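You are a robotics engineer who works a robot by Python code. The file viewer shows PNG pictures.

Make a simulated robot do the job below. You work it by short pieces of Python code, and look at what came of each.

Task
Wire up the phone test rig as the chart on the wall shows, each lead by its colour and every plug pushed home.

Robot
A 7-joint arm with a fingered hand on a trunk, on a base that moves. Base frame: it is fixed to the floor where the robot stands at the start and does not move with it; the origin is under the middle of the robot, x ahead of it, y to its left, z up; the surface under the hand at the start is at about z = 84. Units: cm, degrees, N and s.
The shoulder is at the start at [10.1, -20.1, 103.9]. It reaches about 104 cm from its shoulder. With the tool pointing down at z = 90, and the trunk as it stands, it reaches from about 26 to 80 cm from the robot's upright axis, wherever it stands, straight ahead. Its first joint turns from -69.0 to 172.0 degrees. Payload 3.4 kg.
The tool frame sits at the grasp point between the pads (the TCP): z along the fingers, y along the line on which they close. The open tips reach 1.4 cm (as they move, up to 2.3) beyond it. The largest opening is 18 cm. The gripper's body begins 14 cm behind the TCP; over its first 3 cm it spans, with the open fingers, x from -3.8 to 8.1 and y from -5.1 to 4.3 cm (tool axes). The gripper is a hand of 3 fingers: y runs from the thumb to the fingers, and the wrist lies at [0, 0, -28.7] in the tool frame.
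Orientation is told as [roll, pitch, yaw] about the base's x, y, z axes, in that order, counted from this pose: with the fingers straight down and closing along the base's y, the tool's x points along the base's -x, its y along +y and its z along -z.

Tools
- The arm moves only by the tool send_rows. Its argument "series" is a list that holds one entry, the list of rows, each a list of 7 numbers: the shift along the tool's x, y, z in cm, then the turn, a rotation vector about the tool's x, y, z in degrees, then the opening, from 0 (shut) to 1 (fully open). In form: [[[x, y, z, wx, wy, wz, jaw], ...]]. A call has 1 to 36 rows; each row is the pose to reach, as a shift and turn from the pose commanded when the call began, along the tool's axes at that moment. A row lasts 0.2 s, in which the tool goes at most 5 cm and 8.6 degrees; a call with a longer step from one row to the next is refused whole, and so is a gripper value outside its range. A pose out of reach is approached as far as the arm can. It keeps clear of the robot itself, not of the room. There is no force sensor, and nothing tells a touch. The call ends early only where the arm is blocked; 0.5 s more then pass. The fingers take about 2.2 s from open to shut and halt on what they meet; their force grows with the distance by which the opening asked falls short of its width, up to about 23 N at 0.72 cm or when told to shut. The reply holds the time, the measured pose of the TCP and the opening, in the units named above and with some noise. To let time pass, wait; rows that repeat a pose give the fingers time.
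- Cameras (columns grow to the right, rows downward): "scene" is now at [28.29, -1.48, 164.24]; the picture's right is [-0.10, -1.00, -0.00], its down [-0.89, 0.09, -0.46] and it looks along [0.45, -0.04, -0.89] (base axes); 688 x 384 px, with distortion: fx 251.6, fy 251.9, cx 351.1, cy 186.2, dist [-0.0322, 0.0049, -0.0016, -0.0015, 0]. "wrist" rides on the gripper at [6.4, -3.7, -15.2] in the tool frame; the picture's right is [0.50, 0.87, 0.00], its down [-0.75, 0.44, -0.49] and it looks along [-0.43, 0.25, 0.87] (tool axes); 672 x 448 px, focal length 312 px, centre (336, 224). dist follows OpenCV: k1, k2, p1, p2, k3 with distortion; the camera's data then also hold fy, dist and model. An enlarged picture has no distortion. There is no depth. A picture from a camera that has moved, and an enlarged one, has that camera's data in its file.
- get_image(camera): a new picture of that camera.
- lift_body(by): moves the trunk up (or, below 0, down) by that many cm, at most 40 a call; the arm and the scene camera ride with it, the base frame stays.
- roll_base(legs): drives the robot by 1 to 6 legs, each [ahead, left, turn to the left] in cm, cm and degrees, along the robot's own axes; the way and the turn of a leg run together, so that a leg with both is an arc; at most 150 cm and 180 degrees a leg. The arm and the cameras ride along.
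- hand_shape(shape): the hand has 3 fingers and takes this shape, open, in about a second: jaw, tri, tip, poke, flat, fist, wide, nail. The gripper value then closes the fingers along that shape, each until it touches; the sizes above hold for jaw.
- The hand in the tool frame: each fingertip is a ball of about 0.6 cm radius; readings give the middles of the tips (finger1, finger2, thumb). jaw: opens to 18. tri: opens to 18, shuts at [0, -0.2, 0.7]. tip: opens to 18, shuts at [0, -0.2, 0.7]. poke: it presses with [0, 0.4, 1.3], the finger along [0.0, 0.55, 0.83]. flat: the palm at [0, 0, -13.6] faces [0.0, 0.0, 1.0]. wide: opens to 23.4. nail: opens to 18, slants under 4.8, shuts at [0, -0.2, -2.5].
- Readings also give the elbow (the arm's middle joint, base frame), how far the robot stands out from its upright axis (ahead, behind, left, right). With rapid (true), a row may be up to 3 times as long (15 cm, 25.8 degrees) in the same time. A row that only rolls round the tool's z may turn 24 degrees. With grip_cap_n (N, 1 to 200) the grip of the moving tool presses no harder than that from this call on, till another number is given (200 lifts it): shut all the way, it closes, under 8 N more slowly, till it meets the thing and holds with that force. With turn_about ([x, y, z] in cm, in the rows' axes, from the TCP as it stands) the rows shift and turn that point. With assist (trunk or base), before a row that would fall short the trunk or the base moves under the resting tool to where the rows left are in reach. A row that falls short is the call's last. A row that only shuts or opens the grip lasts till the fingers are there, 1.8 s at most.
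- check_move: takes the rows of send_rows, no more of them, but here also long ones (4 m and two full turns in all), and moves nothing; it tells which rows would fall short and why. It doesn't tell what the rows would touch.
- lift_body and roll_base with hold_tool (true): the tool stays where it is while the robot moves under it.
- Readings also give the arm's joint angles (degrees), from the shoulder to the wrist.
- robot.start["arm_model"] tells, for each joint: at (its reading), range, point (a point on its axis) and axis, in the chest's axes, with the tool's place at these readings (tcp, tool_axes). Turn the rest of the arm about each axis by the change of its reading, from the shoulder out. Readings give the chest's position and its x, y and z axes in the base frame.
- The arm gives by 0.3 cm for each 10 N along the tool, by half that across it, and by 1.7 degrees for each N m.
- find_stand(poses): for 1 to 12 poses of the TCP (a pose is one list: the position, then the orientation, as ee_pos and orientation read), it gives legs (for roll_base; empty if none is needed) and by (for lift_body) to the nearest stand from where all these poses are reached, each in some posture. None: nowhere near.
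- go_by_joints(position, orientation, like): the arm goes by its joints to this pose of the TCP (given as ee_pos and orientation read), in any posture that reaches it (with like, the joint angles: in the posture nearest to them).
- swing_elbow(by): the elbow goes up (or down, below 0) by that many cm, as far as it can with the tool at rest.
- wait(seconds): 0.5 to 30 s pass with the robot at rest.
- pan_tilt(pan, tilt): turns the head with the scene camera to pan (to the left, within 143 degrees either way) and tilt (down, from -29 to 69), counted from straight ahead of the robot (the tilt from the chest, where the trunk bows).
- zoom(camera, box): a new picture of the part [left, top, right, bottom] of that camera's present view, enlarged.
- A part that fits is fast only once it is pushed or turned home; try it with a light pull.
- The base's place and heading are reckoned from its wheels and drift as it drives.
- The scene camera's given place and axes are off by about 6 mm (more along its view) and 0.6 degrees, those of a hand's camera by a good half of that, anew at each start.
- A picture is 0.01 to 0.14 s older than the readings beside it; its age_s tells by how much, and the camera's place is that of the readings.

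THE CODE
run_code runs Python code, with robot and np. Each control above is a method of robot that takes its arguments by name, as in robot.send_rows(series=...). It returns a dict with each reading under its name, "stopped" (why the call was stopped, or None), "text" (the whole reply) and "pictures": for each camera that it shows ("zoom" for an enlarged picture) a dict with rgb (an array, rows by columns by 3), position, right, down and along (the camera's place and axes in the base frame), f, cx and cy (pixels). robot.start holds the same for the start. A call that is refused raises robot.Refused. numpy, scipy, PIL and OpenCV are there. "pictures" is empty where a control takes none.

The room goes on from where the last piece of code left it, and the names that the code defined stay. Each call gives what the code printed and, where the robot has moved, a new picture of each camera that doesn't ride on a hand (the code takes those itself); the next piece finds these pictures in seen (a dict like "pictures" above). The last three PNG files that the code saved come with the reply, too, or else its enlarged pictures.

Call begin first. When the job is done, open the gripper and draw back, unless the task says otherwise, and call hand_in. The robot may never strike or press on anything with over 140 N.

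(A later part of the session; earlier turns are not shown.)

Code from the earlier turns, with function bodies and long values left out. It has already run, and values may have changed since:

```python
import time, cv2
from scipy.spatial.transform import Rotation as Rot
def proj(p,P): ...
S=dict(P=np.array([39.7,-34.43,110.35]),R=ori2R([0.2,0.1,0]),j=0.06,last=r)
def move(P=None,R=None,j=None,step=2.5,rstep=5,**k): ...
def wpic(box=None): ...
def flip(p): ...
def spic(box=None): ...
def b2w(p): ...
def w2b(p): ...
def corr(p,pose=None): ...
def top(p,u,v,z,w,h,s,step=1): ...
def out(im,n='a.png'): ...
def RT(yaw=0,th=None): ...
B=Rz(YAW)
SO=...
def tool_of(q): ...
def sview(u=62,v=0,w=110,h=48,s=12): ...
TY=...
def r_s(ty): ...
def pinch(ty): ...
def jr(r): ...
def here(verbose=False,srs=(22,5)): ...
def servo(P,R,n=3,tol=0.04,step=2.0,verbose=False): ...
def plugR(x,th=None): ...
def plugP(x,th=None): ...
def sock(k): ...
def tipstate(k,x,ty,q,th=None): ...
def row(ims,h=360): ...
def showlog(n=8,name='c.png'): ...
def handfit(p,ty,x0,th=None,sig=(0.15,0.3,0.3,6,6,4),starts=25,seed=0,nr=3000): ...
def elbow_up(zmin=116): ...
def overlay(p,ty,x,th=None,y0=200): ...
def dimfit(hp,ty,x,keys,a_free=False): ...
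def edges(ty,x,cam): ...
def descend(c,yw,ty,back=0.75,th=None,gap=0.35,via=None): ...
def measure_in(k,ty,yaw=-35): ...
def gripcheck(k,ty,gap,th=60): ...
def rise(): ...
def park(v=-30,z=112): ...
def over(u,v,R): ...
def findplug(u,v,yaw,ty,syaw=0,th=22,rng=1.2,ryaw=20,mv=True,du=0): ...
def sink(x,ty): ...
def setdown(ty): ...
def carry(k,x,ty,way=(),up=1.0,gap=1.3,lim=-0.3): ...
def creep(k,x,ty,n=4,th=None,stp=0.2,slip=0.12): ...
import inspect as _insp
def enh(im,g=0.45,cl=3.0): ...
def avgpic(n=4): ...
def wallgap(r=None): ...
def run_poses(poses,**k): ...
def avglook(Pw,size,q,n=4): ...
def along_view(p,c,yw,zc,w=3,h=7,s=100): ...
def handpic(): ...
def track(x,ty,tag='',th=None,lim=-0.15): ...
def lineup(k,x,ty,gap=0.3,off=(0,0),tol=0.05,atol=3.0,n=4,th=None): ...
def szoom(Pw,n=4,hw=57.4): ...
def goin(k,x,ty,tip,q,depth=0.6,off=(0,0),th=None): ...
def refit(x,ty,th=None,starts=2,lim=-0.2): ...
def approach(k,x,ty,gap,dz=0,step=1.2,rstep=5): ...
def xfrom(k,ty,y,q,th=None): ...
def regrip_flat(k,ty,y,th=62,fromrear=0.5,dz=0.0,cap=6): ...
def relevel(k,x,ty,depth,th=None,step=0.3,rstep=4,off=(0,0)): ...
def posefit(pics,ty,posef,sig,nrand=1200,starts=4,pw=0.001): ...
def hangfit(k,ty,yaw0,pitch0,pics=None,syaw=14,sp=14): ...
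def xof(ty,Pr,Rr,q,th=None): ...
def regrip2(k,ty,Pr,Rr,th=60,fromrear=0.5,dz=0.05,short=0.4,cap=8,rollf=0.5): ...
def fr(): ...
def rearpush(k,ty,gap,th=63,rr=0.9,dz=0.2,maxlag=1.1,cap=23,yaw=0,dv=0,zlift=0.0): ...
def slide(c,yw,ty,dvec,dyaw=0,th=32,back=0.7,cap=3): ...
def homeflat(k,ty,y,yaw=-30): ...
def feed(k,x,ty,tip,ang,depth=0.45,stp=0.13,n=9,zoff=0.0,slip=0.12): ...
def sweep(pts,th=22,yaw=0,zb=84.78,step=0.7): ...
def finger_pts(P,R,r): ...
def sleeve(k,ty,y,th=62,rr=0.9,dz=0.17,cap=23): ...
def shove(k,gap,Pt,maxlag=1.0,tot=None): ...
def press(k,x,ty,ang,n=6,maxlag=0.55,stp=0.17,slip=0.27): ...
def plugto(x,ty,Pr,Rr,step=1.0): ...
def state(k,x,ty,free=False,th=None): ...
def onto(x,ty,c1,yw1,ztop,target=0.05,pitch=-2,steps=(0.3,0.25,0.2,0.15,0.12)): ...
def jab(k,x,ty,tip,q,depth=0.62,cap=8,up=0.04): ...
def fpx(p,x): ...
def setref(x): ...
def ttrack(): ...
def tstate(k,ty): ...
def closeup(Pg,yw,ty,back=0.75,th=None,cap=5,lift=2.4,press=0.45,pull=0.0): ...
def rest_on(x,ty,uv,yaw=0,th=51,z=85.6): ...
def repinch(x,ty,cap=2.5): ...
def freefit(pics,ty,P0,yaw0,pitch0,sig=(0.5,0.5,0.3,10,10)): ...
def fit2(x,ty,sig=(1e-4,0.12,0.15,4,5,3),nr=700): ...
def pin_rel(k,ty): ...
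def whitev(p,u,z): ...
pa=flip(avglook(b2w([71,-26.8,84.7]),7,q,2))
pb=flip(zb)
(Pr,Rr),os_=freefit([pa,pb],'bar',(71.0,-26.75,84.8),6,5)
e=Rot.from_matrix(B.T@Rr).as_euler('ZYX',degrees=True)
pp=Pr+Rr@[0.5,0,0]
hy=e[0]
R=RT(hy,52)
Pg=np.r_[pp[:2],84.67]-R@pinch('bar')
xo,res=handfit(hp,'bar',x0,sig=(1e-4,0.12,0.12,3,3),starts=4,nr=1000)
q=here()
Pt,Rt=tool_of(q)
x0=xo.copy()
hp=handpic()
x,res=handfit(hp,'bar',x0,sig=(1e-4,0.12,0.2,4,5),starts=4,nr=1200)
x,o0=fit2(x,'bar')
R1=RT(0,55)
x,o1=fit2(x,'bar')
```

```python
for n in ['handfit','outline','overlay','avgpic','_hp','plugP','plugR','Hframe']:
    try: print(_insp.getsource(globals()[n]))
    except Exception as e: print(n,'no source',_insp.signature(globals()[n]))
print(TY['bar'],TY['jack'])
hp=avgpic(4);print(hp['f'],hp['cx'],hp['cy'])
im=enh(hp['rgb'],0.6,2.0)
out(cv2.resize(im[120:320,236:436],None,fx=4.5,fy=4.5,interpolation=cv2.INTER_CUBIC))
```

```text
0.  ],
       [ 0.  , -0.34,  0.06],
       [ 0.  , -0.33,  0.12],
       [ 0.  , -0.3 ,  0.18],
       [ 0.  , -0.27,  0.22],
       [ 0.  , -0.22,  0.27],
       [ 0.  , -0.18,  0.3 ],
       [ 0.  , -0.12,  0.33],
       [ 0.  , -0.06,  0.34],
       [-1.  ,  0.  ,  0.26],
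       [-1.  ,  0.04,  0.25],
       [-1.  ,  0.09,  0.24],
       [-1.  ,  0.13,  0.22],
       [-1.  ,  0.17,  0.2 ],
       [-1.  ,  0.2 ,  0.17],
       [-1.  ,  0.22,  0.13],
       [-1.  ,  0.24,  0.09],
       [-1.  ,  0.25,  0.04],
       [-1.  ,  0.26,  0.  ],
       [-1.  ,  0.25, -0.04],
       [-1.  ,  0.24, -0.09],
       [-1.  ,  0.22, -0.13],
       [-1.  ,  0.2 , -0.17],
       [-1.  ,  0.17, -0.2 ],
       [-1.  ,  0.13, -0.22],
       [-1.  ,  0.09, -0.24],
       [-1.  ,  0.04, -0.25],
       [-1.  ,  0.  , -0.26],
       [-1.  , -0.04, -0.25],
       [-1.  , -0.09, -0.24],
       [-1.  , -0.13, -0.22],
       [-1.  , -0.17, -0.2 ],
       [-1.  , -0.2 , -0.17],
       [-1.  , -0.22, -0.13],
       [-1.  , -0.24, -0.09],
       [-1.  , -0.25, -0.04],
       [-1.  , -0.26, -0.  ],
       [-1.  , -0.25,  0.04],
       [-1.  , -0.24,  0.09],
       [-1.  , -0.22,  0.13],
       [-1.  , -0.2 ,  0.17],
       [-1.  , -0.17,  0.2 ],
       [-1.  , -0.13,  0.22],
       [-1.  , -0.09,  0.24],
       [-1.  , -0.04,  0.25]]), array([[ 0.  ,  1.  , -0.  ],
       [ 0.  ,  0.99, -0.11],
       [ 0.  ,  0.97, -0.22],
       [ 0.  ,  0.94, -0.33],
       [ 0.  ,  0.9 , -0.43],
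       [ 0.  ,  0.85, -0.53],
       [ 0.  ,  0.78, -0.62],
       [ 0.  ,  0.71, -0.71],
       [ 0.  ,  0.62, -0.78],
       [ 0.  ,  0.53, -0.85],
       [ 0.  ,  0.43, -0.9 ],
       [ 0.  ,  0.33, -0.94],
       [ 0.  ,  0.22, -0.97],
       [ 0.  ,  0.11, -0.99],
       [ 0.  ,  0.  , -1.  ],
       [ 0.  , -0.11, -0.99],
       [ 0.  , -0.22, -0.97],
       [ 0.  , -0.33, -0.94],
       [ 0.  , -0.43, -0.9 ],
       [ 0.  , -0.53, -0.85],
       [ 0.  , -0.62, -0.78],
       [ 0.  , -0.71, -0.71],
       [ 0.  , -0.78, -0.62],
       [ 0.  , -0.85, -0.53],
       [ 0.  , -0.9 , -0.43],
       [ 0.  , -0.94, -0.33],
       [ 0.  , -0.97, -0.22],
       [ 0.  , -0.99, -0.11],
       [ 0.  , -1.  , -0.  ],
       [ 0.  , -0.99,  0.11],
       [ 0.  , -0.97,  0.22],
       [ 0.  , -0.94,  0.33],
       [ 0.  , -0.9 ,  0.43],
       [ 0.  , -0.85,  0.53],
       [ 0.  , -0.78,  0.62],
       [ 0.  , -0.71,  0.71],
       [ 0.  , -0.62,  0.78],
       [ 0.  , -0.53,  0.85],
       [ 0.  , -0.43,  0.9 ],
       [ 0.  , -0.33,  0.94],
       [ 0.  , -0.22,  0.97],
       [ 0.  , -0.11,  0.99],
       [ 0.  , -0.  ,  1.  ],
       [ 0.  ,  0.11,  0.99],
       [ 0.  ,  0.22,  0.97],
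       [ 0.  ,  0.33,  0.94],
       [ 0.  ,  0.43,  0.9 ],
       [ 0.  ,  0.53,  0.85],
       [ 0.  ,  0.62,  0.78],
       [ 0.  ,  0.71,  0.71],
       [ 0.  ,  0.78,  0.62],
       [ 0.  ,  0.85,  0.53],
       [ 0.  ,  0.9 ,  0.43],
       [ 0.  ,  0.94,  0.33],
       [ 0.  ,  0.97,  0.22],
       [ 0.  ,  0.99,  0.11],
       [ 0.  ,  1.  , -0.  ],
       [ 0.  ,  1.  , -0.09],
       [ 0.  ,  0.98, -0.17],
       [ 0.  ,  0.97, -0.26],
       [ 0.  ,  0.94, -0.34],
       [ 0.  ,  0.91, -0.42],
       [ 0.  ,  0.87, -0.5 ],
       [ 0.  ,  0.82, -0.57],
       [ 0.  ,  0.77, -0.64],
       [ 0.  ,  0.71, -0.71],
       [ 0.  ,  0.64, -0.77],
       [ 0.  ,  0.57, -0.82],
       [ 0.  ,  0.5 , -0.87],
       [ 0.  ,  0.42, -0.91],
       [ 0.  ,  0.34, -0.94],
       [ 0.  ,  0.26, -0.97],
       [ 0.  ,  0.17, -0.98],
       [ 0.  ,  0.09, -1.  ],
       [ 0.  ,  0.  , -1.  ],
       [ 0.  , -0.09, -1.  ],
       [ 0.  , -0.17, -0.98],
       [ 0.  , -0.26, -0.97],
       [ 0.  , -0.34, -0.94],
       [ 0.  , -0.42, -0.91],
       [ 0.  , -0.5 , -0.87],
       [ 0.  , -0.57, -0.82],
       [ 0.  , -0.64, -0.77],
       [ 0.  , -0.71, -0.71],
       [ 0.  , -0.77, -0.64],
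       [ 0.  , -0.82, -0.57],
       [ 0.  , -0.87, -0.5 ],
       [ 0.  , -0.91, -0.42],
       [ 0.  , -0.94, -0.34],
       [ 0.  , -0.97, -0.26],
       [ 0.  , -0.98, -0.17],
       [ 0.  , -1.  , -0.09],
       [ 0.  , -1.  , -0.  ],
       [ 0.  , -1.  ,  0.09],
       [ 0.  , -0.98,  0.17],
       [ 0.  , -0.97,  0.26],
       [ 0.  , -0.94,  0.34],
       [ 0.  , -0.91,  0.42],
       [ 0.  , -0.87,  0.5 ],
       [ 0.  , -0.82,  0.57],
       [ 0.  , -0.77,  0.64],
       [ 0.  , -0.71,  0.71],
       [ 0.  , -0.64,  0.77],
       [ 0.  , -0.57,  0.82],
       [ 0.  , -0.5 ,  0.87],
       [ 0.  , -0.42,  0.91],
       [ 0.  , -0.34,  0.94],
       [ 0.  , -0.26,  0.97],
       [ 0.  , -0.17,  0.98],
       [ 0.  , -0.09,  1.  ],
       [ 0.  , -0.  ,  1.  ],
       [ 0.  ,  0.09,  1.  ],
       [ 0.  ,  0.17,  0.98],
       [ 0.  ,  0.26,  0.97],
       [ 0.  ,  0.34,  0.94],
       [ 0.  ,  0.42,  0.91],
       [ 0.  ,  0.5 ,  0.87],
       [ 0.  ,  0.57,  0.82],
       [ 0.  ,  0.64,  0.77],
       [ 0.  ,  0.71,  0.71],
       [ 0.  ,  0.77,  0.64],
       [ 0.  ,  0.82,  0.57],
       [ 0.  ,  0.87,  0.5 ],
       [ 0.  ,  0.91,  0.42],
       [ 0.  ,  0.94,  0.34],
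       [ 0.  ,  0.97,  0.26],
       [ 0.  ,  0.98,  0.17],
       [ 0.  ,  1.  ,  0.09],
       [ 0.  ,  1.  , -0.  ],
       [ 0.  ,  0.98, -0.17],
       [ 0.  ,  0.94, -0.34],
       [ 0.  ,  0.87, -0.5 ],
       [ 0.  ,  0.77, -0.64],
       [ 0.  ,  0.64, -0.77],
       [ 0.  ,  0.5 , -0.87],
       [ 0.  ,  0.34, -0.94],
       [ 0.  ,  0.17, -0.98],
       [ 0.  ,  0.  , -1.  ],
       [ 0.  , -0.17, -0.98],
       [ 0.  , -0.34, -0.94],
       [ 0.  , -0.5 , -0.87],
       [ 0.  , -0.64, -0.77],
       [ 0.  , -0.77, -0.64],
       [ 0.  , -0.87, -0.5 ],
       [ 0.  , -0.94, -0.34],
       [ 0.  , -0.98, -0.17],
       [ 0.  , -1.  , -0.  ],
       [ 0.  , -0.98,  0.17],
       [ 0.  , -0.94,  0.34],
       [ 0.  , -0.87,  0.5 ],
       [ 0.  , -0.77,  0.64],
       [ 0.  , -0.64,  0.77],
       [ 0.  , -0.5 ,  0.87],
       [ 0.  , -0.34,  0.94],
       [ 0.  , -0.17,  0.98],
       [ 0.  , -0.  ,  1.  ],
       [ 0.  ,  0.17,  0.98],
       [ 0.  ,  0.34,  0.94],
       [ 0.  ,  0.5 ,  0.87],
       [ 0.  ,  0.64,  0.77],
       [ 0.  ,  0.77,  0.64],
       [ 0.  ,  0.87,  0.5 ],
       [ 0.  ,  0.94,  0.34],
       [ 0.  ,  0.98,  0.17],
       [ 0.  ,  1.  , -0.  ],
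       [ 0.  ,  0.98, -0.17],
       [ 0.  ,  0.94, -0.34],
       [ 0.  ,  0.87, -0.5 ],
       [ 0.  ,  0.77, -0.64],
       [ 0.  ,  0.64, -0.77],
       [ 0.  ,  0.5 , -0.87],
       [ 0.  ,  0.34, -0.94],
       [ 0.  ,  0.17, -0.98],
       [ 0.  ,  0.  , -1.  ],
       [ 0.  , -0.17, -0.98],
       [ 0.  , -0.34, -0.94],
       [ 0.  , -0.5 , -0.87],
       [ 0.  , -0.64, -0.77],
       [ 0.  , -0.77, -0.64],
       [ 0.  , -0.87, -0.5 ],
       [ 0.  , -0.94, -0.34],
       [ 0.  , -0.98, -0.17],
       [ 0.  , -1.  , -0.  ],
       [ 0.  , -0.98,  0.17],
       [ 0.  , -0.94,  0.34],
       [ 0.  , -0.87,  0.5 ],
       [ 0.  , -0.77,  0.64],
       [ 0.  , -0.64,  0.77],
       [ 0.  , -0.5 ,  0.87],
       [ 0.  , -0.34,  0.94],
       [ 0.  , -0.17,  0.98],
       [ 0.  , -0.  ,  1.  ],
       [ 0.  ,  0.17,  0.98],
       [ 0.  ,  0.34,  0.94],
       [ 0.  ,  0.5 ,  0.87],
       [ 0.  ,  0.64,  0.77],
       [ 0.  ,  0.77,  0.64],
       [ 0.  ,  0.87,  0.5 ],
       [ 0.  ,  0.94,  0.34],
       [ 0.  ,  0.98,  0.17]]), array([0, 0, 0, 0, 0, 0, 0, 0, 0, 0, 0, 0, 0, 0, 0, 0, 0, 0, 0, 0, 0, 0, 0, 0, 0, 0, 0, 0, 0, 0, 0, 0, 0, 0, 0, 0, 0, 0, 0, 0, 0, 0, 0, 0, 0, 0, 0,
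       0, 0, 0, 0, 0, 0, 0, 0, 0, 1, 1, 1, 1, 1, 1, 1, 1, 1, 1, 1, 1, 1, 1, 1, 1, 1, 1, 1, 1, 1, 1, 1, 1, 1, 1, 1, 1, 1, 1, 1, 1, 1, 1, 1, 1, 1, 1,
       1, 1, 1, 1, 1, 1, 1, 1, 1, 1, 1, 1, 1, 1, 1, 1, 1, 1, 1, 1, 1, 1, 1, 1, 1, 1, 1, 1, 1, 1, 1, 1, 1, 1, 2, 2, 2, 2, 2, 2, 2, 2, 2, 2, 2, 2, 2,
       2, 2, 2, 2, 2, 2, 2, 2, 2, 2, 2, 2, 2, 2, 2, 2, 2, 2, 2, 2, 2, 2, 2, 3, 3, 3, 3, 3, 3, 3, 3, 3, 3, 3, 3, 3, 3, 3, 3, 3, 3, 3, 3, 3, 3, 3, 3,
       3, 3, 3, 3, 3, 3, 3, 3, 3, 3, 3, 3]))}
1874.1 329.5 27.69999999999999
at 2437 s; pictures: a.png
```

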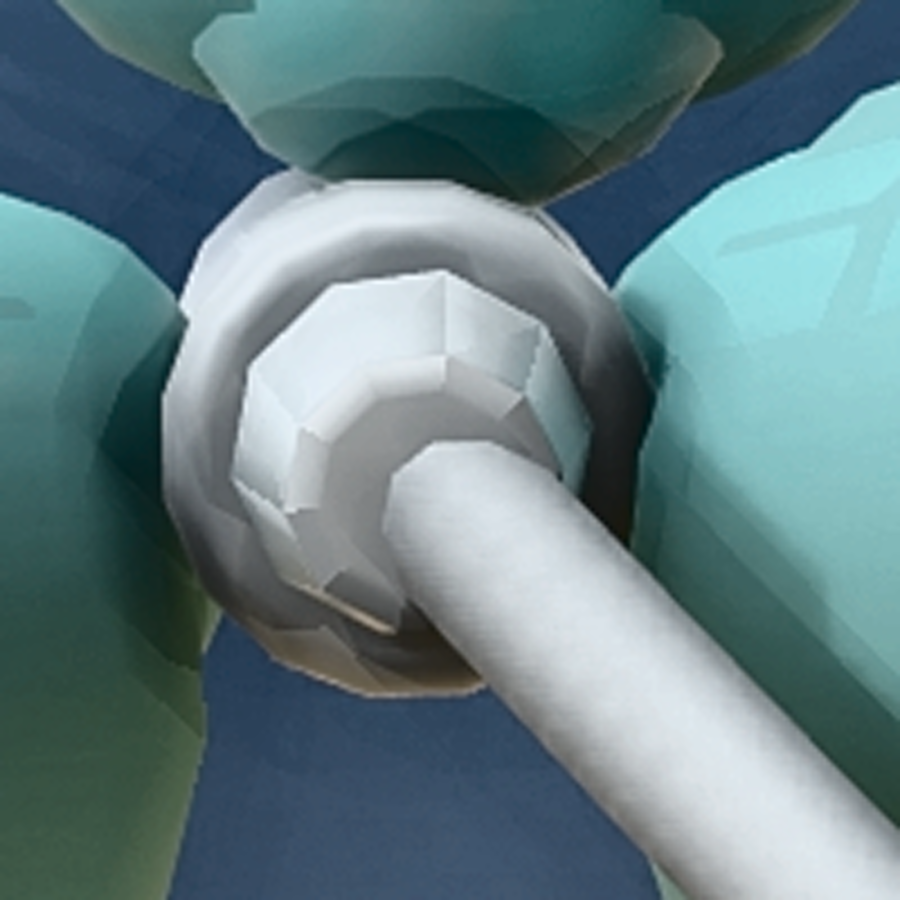

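```python
print({k:v for k,v in TY['bar'].items() if np.isscalar(v)},TY['bar'].keys());print({k:v for k,v in hp.items() if k!='rgb'})
```

```text
{'w': 0.985, 'h': 0.985, 'pin': 0.95, 'rnd': True, 'pr': 0.275, 'r1': 0.35, 'r2': 0.258} dict_keys(['w', 'h', 'pin', 'rnd', 'pr', 'r1', 'r2', 'm2'])
{'position': array([  6.47,  -3.7 , -15.13]), 'right': array([-0.5 , -0.86,  0.  ]), 'down': array([ 0.75, -0.44,  0.49]), 'along': array([-0.42,  0.25,  0.87]), 'f': 1874.1, 'cx': 329.5, 'cy': 27.69999999999999, 'age_s': 0.063}
at 2437 s; pictures: none, as the robot has not moved
```

```python
from scipy.optimize import least_squares
def ringfit(hp,x0,rings,org=(236,120),s=4.5):
    def res(y,show=False):
        r=[]
        for i,(ax,rad,pts) in enumerate(rings):
            rad=rad+y[5+i];uv=(np.array(pts)+0.5)/s-0.5+org
            d=hp['along']+np.outer((uv[:,0]-hp['cx'])/hp['f'],hp['right'])+np.outer((uv[:,1]-hp['cy'])/hp['f'],hp['down'])
            Rp=plugR(y[:5]);o=Rp.T@(hp['position']-plugP(y[:5]));d=d@Rp;t=(ax-o[0])/d[:,0];p_=o+t[:,None]*d
            r+=list((np.hypot(p_[:,1],p_[:,2])-rad)/0.006)
        return np.r_[r,(y[0]-x0[0])/0.15,y[5:]/0.012]
    o=least_squares(res,np.r_[x0,np.zeros(len(rings))]);C=np.linalg.inv(o.jac.T@o.jac);print(o.x,'sd',np.sqrt(np.diag(C))[:5],'rms',round(np.sqrt(np.mean(o.fun**2)),2));return o.x[:5]
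rings=[(0,0.355,[(444,270),(540,323),(590,430),(233,475),(250,370),(335,288)]),(-0.96,0.26,[(444,355),(528,392),(560,480),(300,425),(285,510),(372,368)]),
 (0.08,0.4925,[(163,400),(165,490),(200,585),(270,660),(370,697),(480,690)]),(2.52,0.4925,[(185,310),(205,245),(290,170),(545,210)])]
xr=ringfit(hp,x,rings)
x2,res=handfit(hp,'bar',xr,sig=(1e-4,0.05,0.05,2,2),starts=4,nr=600);print(x2,res[0][0],x)
q=here()
for a in (x,xr,x2): print(tipstate('pO',a,'bar',q))
out(row([overlay(hp,'bar',a,y0=150) for a in (x,xr,x2)],640))
```

```text
[ -0.5    0.1   -0.64   1.47 -16.7   -0.    -0.     0.    -0.01] sd [0.13 0.   0.05 0.1  0.22] rms 0.67
[ -0.5    0.1   -0.65   1.95 -16.43] -0.22845100934975102 [ -0.51   0.1   -0.65   1.24 -16.59]
(array([-2.8 ,  0.2 , -0.17]), array([ 1.4 , -6.33, -0.11]))
(array([-2.8 ,  0.21, -0.17]), array([ 1.63, -6.44, -0.16]))
(array([-2.8 ,  0.24, -0.16]), array([ 2.09, -6.17, -0.24]))
at 2437 s; pictures: a.png
```

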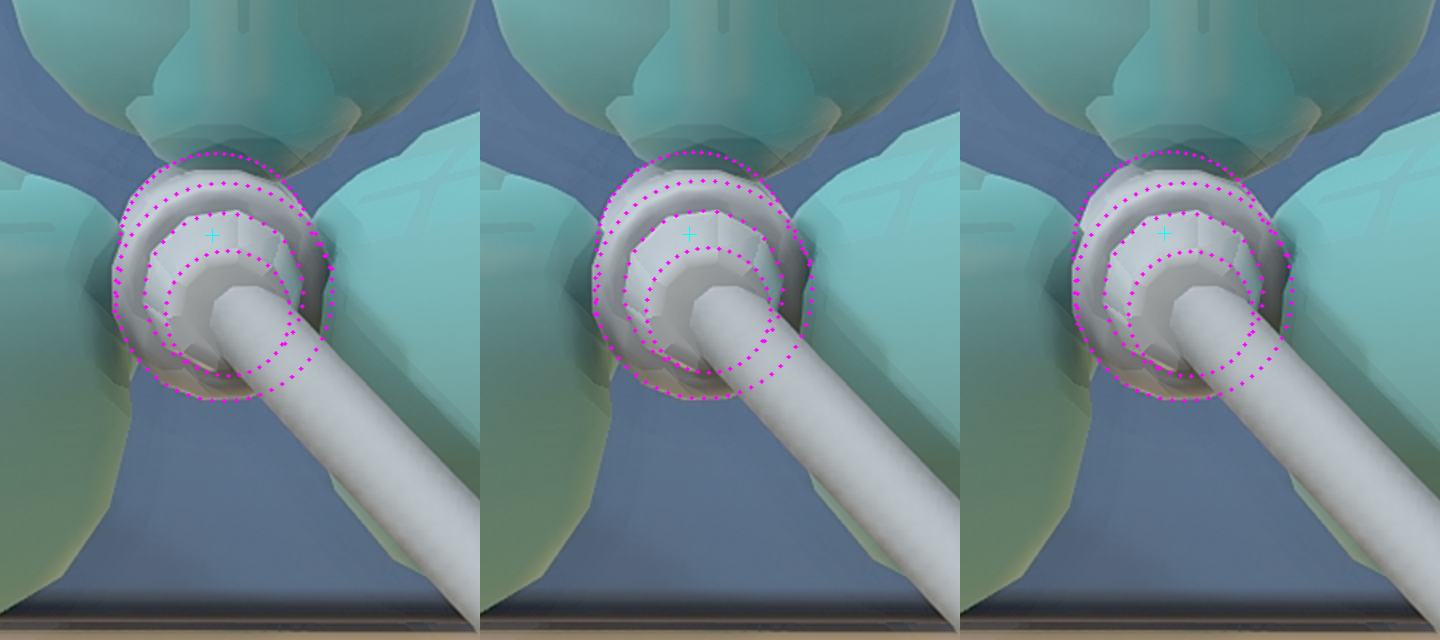

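```python
x=xr.copy();x[0]=-0.51
approach('pO',x,'bar',0.6,step=0.7,rstep=3);x,tip,ang,o0=state('pO',x,'bar');print(wallgap())
for g_ in (0.3,0.15):
    move(S['P']+b2w([-g_-tip[0],*(-tip[1:]*0.85)]),step=0.4);x,tip,ang,o1=state('pO',x,'bar')
ims=[o0,o1]
for i in range(4):
    ok=np.abs(tip[1:]).max()<0.06
    move(S['P']+b2w([0.15 if ok else 0.04,*np.clip(-tip[1:]*0.7,-.1,.1)]));x,tip,ang,o1=state('pO',x,'bar');ims.append(o1)
    if tip[0]>0.05: break
out(row(ims[-4:],500))
```

```text
2437.9 tip [-0.48 -0.04 -0.  ] ang [-0.02  0.94 -0.18] x [ -0.51   0.1   -0.65   1.66 -15.78] -0.23 cmd-true [-0.02  0.04  0.18] [1.18 0.69 1.  ]
18.497172900827024
2438.5 tip [-0.39 -0.04  0.04] ang [-0.35  0.21 -0.09] x [ -0.51   0.1   -0.63   1.36 -16.6 ] -0.23 cmd-true [0.06 0.06 0.11] [1.18 0.69 1.  ]
2439.3 tip [-0.15 -0.04 -0.03] ang [-0.67 -0.45  0.  ] x [ -0.51   0.1   -0.63   1.03 -17.28] -0.24 cmd-true [0.07 0.07 0.11] [1.18 0.69 1.  ]
2439.8 tip [-0.01  0.04 -0.08] ang [ 0.73 -2.15 -0.42] x [ -0.51   0.07  -0.65   2.5  -18.96] -0.23 cmd-true [0.08 0.08 0.05] [1.18 0.69 1.  ]
2440.2 tip [ 0.03  0.04 -0.06] ang [ 0.54 -2.63 -0.36] x [ -0.51   0.1   -0.64   2.29 -19.42] -0.24 cmd-true [0.07 0.06 0.08] [1.18 0.69 1.  ]
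2440.7 tip [ 0.07  0.   -0.01] ang [ 0.62 -2.88 -0.38] x [ -0.51   0.09  -0.62   2.38 -19.67] -0.27 cmd-true [0.06 0.07 0.07] [1.18 0.69 1.  ]
at 2441 s; pictures: scene, a.png
```

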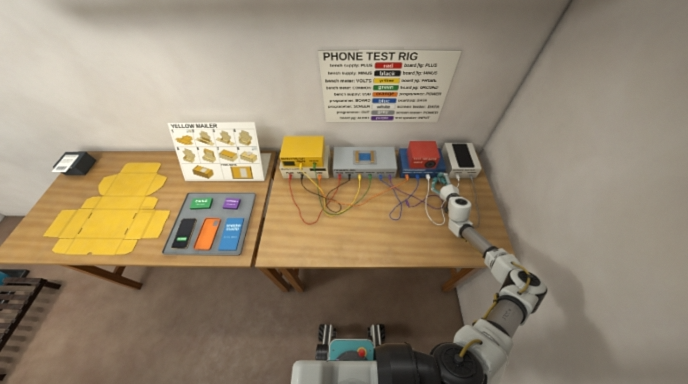

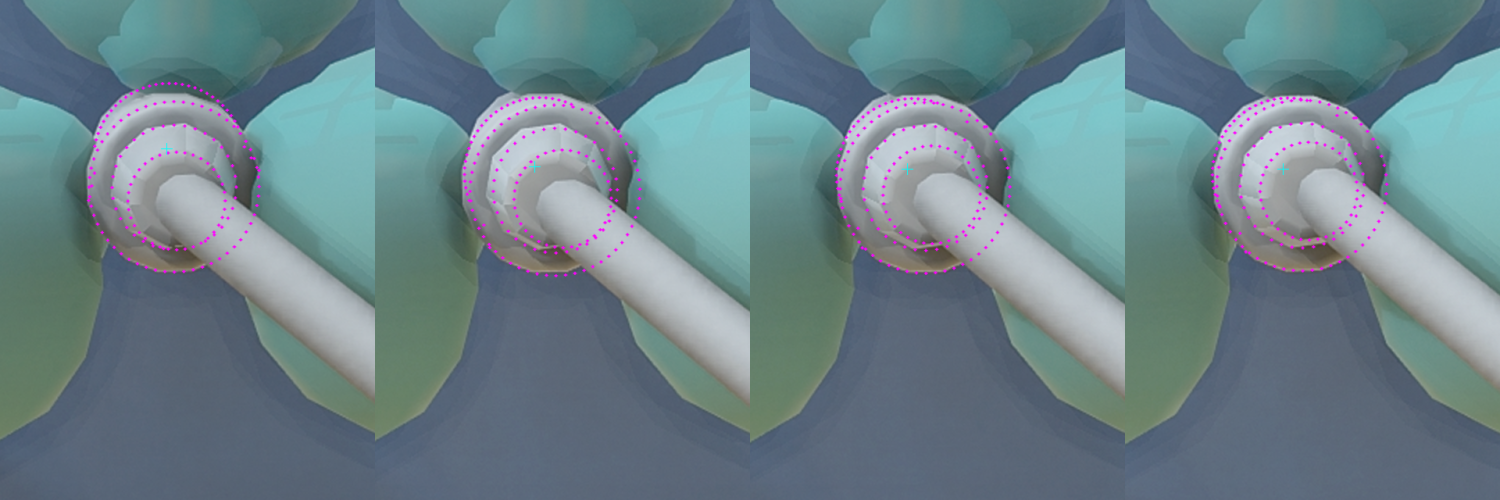

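```python
move(S['P']+b2w([0.13,0,0.0]),grip_cap_n=5);x,tip,ang,o1=state('pO',x,'bar');ims=[o1]
e0=0.07
for i in range(5):
    move(S['P']+b2w([0.15,np.clip(np.radians(ang[0])*1.2,-.05,.05),np.clip(np.radians(ang[1])*1.2,-.05,.08)]));x,tip,ang,o1=state('pO',x,'bar');ims.append(o1)
    if w2b(S['P']-tool_of(here())[0])[0]-e0>0.25 or tip[0]>0.6 or x[2]<-0.8 or np.abs(ang[:2]).max()>7: break
out(row(ims[:1]+ims[-3:],500))
```

```text
2441.3 tip [0.11 0.   0.01] ang [ 2.88 -3.39 -1.08] x [ -0.51   0.03  -0.59   4.77 -20.14] -0.24 cmd-true [0.14 0.15 0.04] [1.18 0.69 1.  ]
2442.0 tip [ 0.24 -0.06 -0.03] ang [ 2.45 -2.62 -0.93] x [ -0.51  -0.02  -0.63   4.29 -19.38] -0.24 cmd-true [0.18 0.19 0.04] [1.18 0.67 1.  ]
2442.7 tip [ 0.35 -0.11 -0.16] ang [ 0.74 -3.62 -0.45] x [ -0.51  -0.    -0.67   2.52 -20.38] -0.23 cmd-true [0.23 0.2  0.01] [1.18 0.6  1.  ]
2443.4 tip [ 0.45 -0.09 -0.13] ang [ 0.15 -1.77 -0.28] x [ -0.51   0.    -0.7    1.92 -18.52] -0.24 cmd-true [0.29 0.17 0.03] [1.1  0.62 1.  ]
2443.9 tip [ 0.52 -0.05 -0.2 ] ang [ 2.33 -1.   -0.92] x [ -0.51  -0.06  -0.76   4.18 -17.71] -0.24 cmd-true [0.39 0.2  0.05] [1.1  0.56 1.  ]
at 2444 s; pictures: scene, a.png
```

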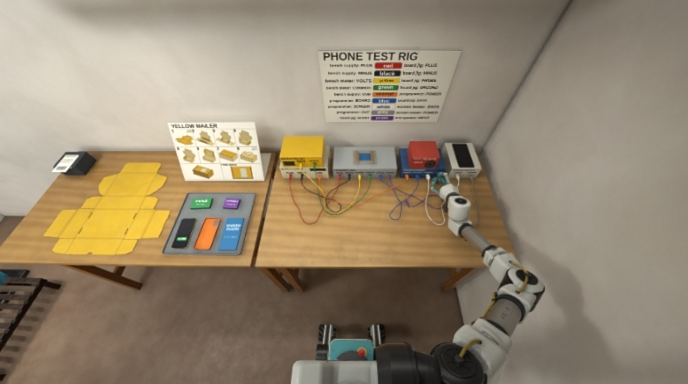

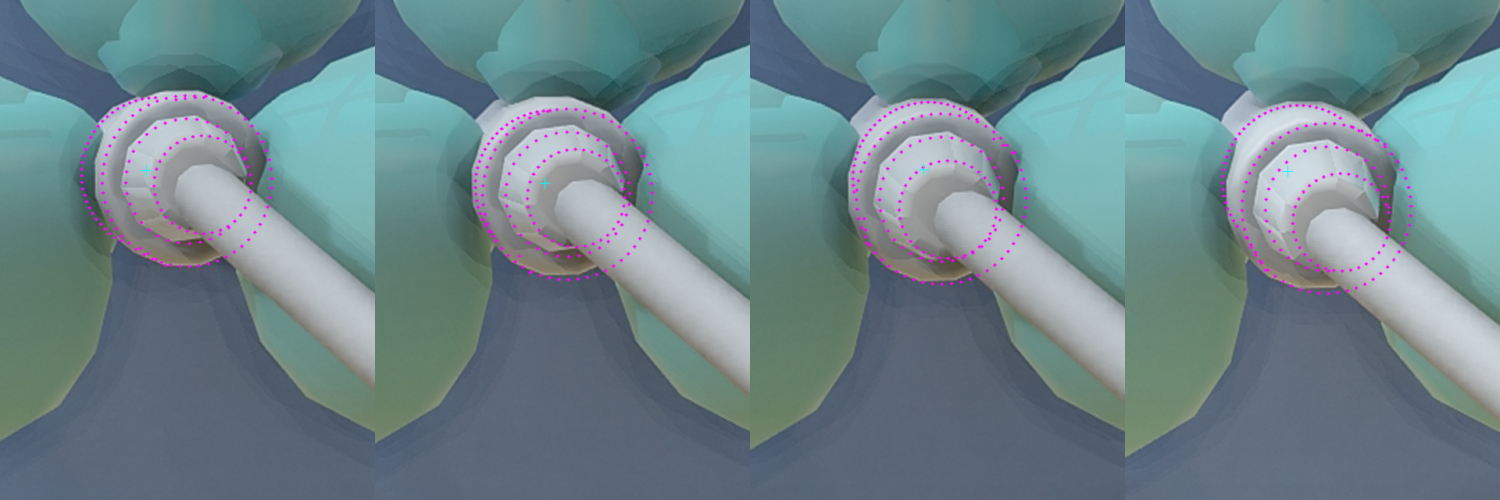

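```python
move(S['P']+b2w([-0.2,0.05,0.05]));S['last']=robot.wait(seconds=0.5)
hp=avgpic(4);q=here();print(pin_rel('pO','bar'),fr())
im=enh(hp['rgb'],0.6,2.0)
out(cv2.resize(im[120:320,236:436],None,fx=4.5,fy=4.5,interpolation=cv2.INTER_CUBIC))
p=spic();c=proj(p,sock('pO'));z=spic([c[0]-20,c[1]-10,c[0]+20,c[1]+14]);out(z['rgb'],'b.png')
```

```text
(array([-2.45, -0.06, -0.13]), array([0.19, 0.15, 0.08])) [1.1  0.56 1.  ]
at 2445 s; pictures: scene, a.png, b.png
```

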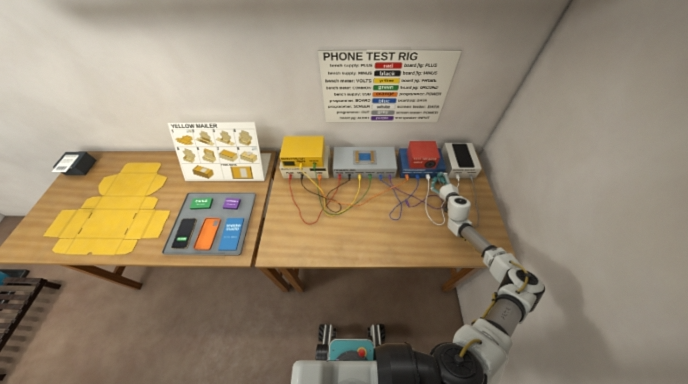

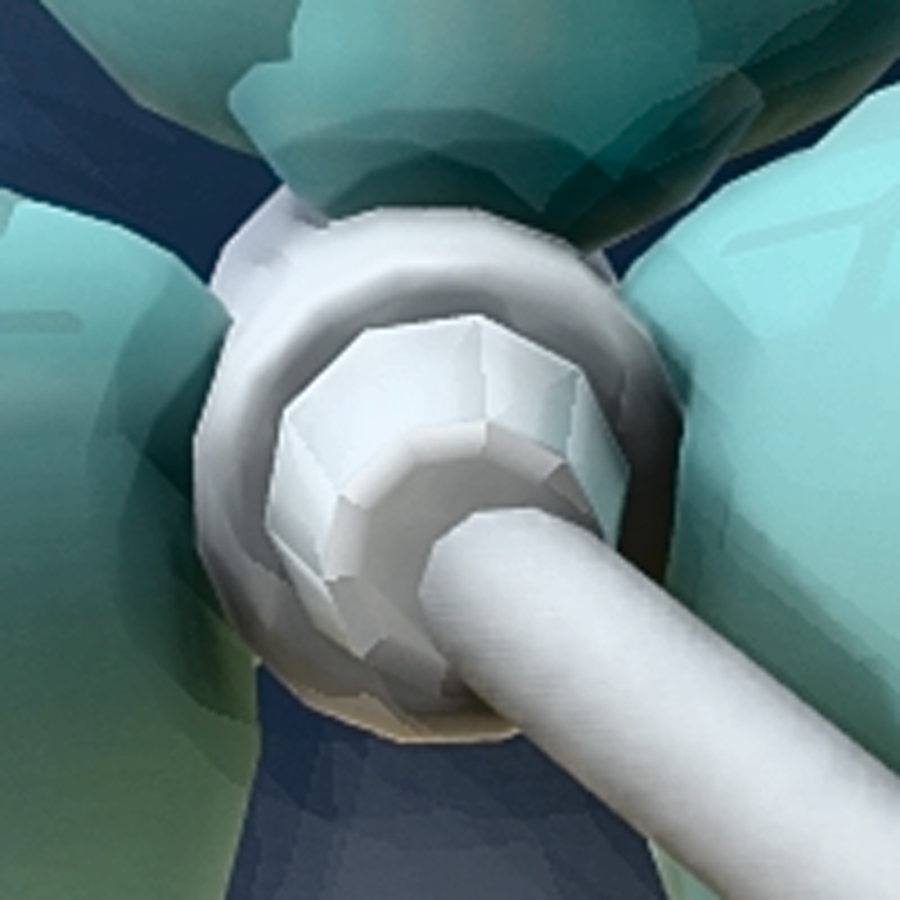

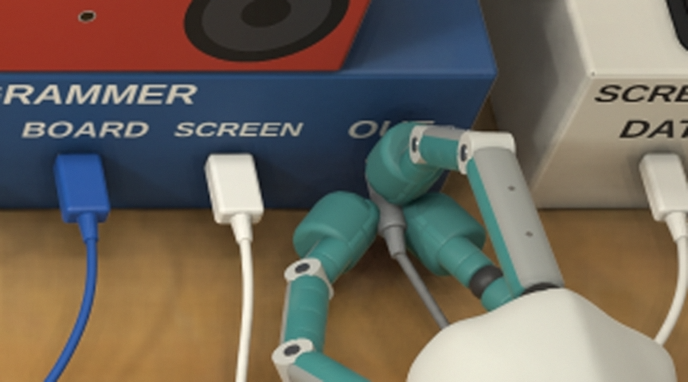

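```python
rings=[(0,0.355,[(478,314),(580,366),(630,470),(267,525),(285,412),(368,330)]),(-0.96,0.26,[(484,421),(566,460),(600,540),(340,495),(326,578),(412,432)]),
 (0.08,0.4925,[(194,450),(197,540),(235,635),(305,705),(405,743),(520,736)]),(2.52,0.4925,[(210,285),(228,240),(287,183),(610,265)])]
for a0 in (-0.51,-0.7,-0.9):
    x0=x.copy();x0[0]=a0;xr=ringfit(hp,x0,rings);print(tipstate('pO',xr,'bar',q))
print(top.__name__)
im=top(z,79.5,-27.5,87.0,10,7,90,1);out(im)
```

```text
[ -0.57   0.03  -0.7    1.86 -14.79   0.    -0.     0.01  -0.  ] sd [0.13 0.   0.05 0.09 0.25] rms 0.4
(array([ 0.44, -0.  ,  0.04]), array([ 0.1 ,  1.97, -0.26]))
[ -0.71   0.03  -0.65   1.85 -14.87   0.    -0.01   0.01  -0.  ] sd [0.13 0.   0.05 0.09 0.25] rms 0.38
(array([0.29, 0.  , 0.05]), array([ 0.09,  1.89, -0.26]))
[ -0.85   0.03  -0.59   1.83 -14.95  -0.    -0.01   0.    -0.01] sd [0.13 0.   0.05 0.09 0.25] rms 0.39
(array([0.14, 0.01, 0.06]), array([ 0.07,  1.81, -0.25]))
top
at 2445 s; pictures: a.png
```

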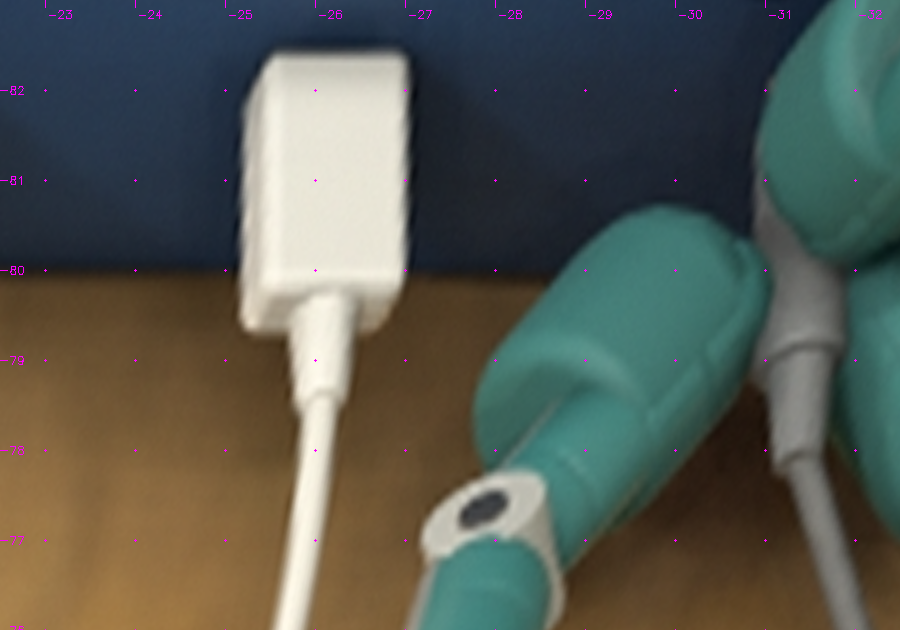

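```python
x=np.array([-0.68,0.03,-0.66,1.85,-14.85])
move(S['P']+b2w([0.12,0,0.06]),grip_cap_n=8);S['last']=robot.wait(seconds=0.5);x,tip,ang,o1=state('pO',x,'bar');ims=[o1]
for i in range(4):
    move(S['P']+b2w([0.15,0.02,0.04]));x,tip,ang,o1=state('pO',x,'bar');ims.append(o1)
    if w2b(S['P']-tool_of(here())[0])[0]-e0>0.4 or tip[0]>0.65 or x[2]<-0.85: break
out(row(ims[-4:],500))
z=spic([c[0]-20,c[1]-10,c[0]+20,c[1]+14]);out(top(z,79.5,-27.5,87.0,10,7,90,1),'b.png')
```

```text
2446.2 tip [0.35 0.05 0.17] ang [ 0.36  2.59 -0.34] x [ -0.68   0.06  -0.66   2.15 -14.15] -0.21 cmd-true [0.28 0.15 0.06] [1.1  0.56 0.87]
2446.9 tip [ 0.39 -0.01  0.11] ang [-0.99  2.41  0.06] x [ -0.68   0.07  -0.67   0.76 -14.31] -0.2 cmd-true [0.39 0.16 0.14] [1.1  0.56 0.87]
2447.4 tip [ 0.47 -0.03  0.14] ang [-1.58  2.28  0.24] x [ -0.68   0.07  -0.67   0.16 -14.39] -0.2 cmd-true [0.47 0.16 0.14] [1.1  0.56 0.87]
at 2447 s; pictures: scene, a.png, b.png
```

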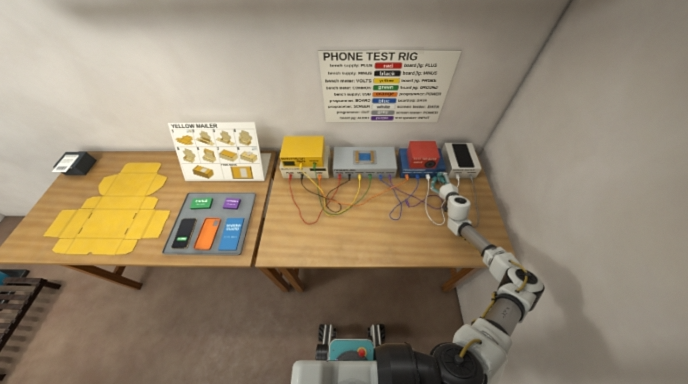

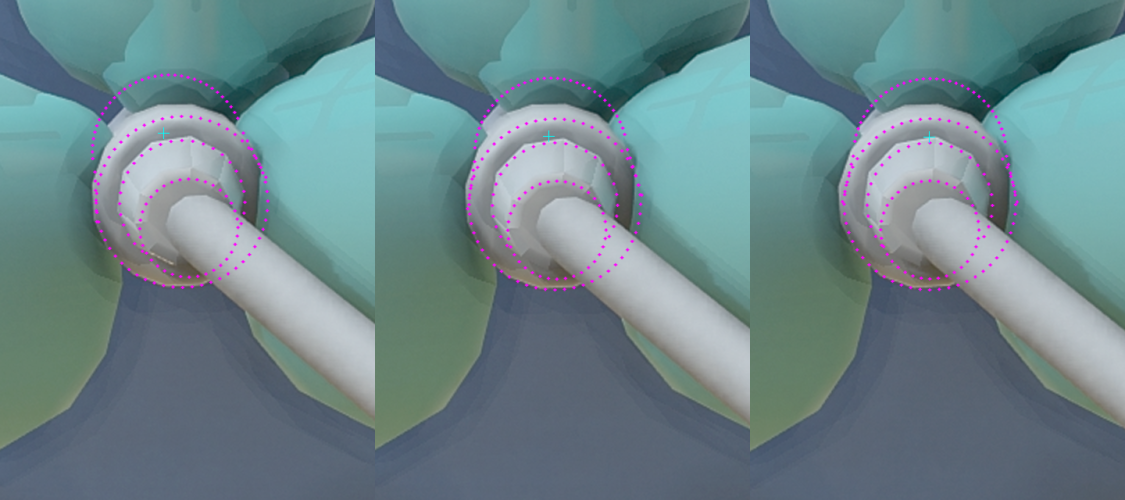

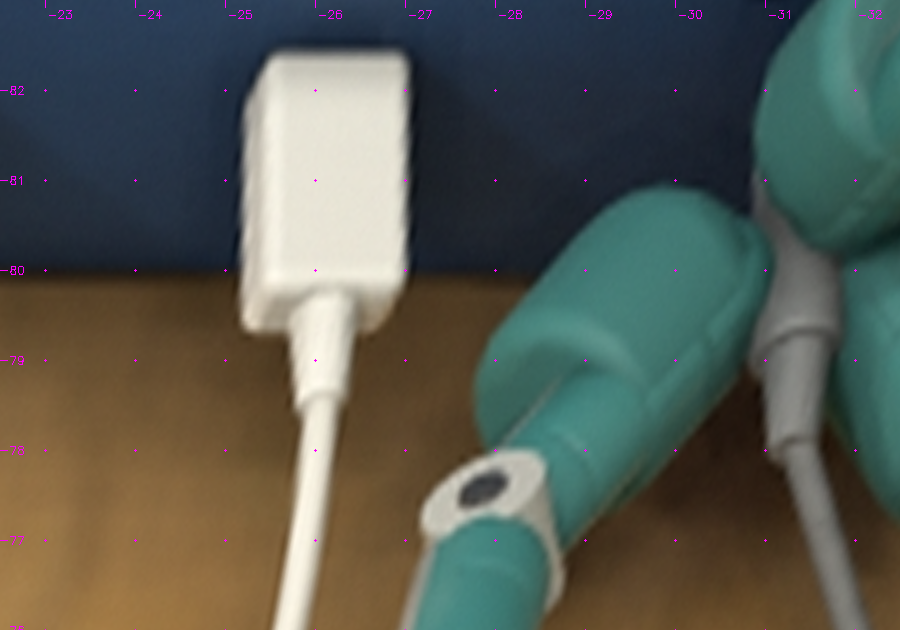

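```python
for i in range(3):
    move(S['P']+b2w([0.15,-0.01,0.02]));x,tip,ang,o1=state('pO',x,'bar');ims.append(o1);lg=w2b(S['P']-tool_of(here())[0])[0]-e0
    if lg>0.58 or tip[0]>0.8 or x[2]<-0.82: break
z=spic([c[0]-20,c[1]-10,c[0]+20,c[1]+14]);out(top(z,79.5,-27.5,87.0,10,7,60,1),'b.png')
move(S['P']-b2w([max(0,lg-0.15),0,0]),step=0.4);move(j=jr(r_s('bar')+0.4));handpic();move(S['P']+b2w([-0.3,0,1.5]),step=0.5);handpic();move(S['P']+b2w([-1,0,3]),step=1.2)
y,os_=measure_in('pO','bar',yaw=-30);out(row(os_,440));showlog(6)
```

```text
2447.9 tip [ 0.56 -0.03  0.12] ang [-0.87  2.06  0.05] x [ -0.68   0.05  -0.69   0.88 -14.59] -0.21 cmd-true [0.53 0.18 0.15] [1.1  0.46 0.87]
2448.5 tip [ 0.68 -0.07  0.12] ang [-0.61  3.    0.01] x [ -0.68  -0.    -0.77   1.12 -13.62] -0.22 cmd-true [0.58 0.17 0.14] [1.12 0.46 0.98]
2449.1 tip [1.   0.01 0.39] ang [-0.17  5.1  -0.12] x [ -0.68   0.04  -0.72   1.52 -11.57] -0.21 cmd-true [0.39 0.15 0.08] [1.12 0.46 0.93]
in socket: gap,yaw,pitch [-0.05 -0.99 -1.7 ] -0.516
at 2460 s; pictures: scene, b.png, a.png, c.png
```

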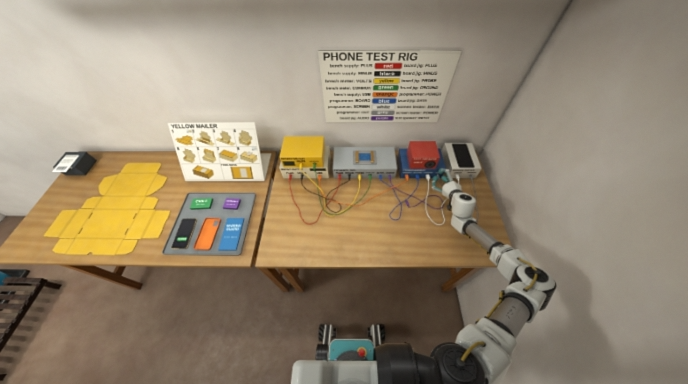

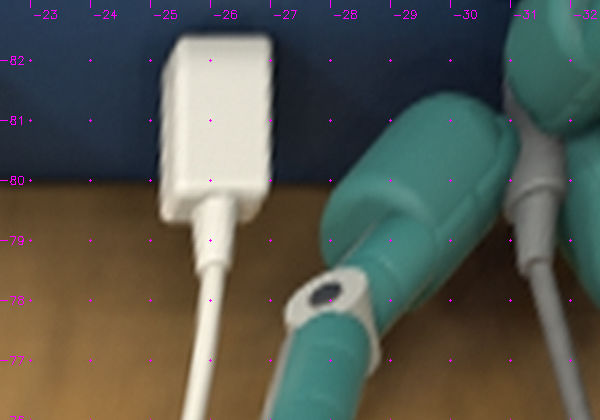

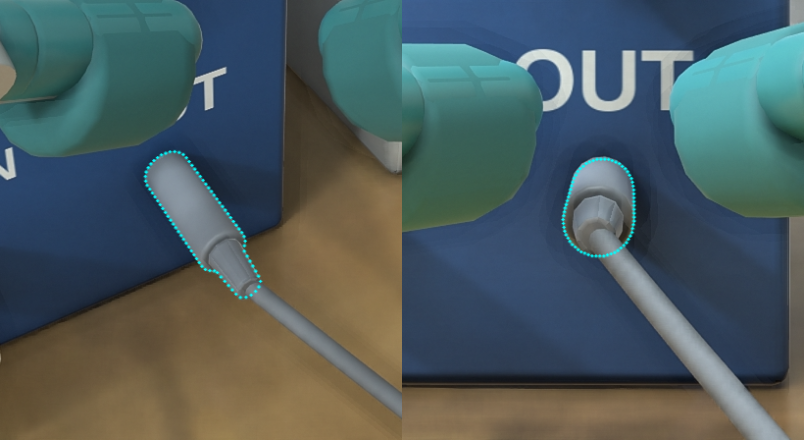

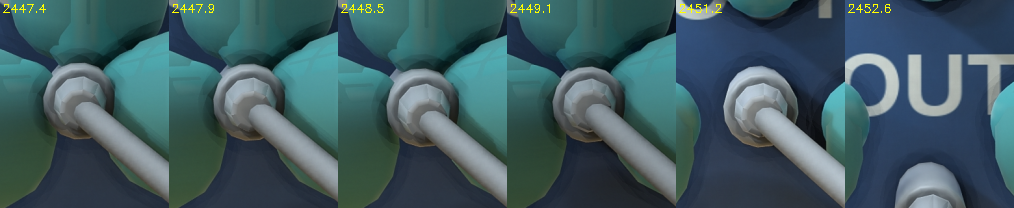

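```python
move(b2w([74,-28,97]),RT(0,30),step=2.5,rstep=6)
move(b2w([70,-18,101]),RT(0,12),step=3,rstep=6);S['last']=robot.wait(seconds=0.5);elbow_up(120);q=here();print(q.get('n'))
zz=avglook(b2w([66,-20,84.3]),22,q,2);out(enh(top(zz,66,-20,84.3,32,20,34,2),0.6,1.2))
out(sview(66,-22,60,36,16),'b.png')
```

```text
123
at 2463 s; pictures: scene, a.png, b.png
```

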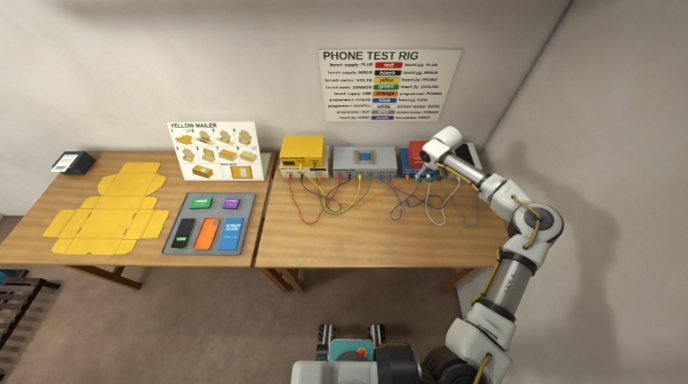

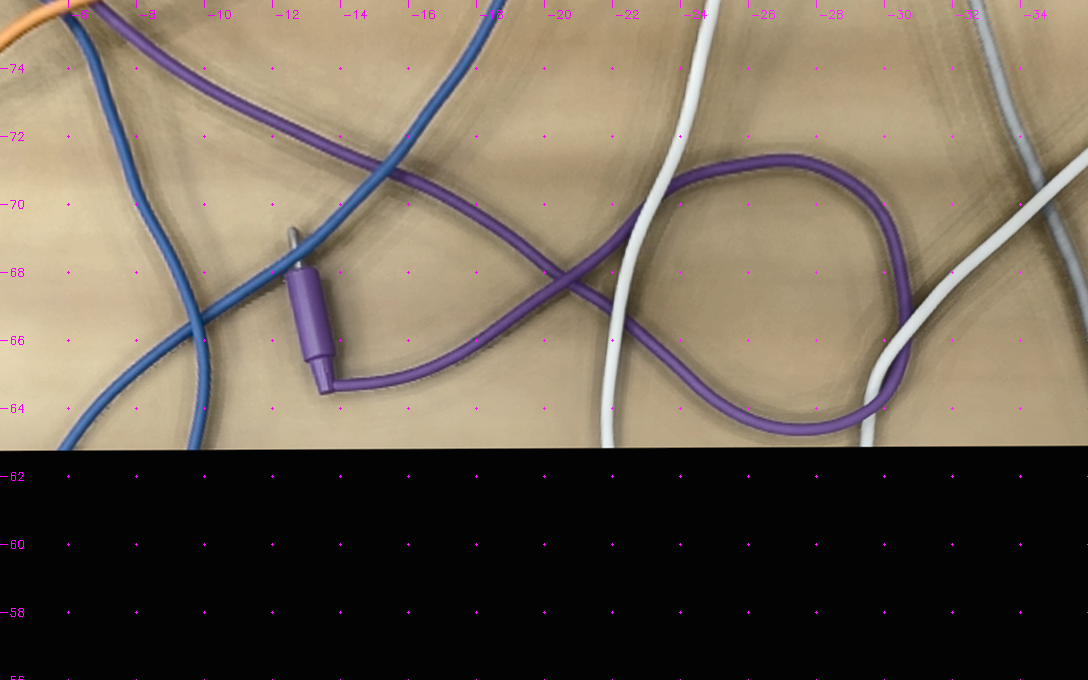

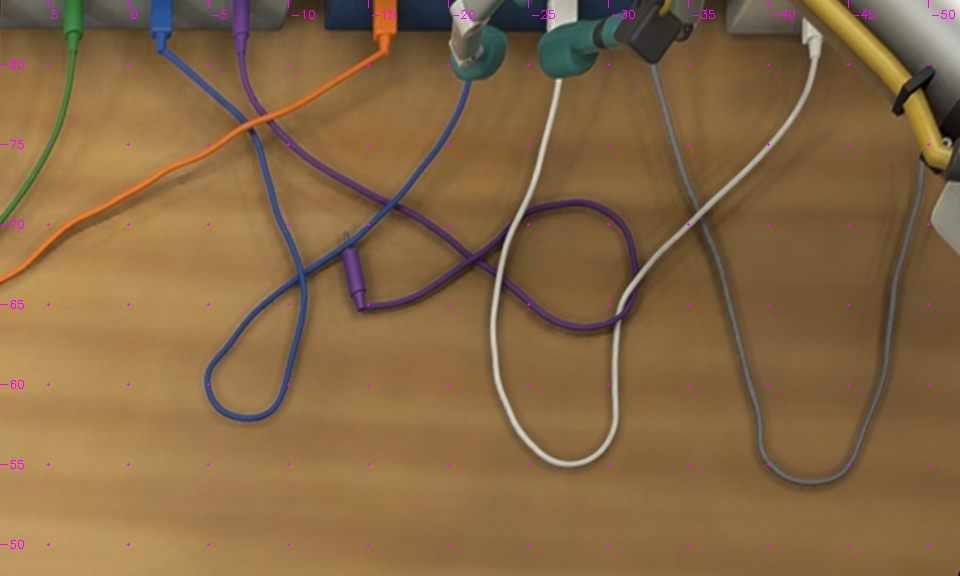

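```python
c,yw,o=findplug(66.8,-13.15,11,'jack',syaw=5,th=25,rng=0.3,ryaw=6,du=2)
move(b2w([60,-7,93]),RT(0,38),step=2.5,rstep=6);S['last']=robot.wait(seconds=0.5);q=here();print(q.get('n'),S['ok'],S['last']['elbow']);za=avglook(b2w([58.5,-7,84.2]),9,q,2)
move(b2w([58,-7,89.5]),RT(0,52),step=2.5,rstep=6);S['last']=robot.wait(seconds=0.5);q=here();print(q.get('n'),S['ok']);zb=avglook(b2w([58.5,-7,84.2]),9,q,2)
out(row([o,flip(zb)['rgb']],448));out(np.hstack([top(za,59.5,-7,84.17,10,8,55,1),top(zb,59.5,-7,84.17,10,8,55,1)]),'b.png')
```

```text
plug [ 66.68 -13.15] 12.4 -0.386
204 True [19.64, -38.37, 127.75]
222 True
at 2469 s; pictures: scene, a.png, b.png
```

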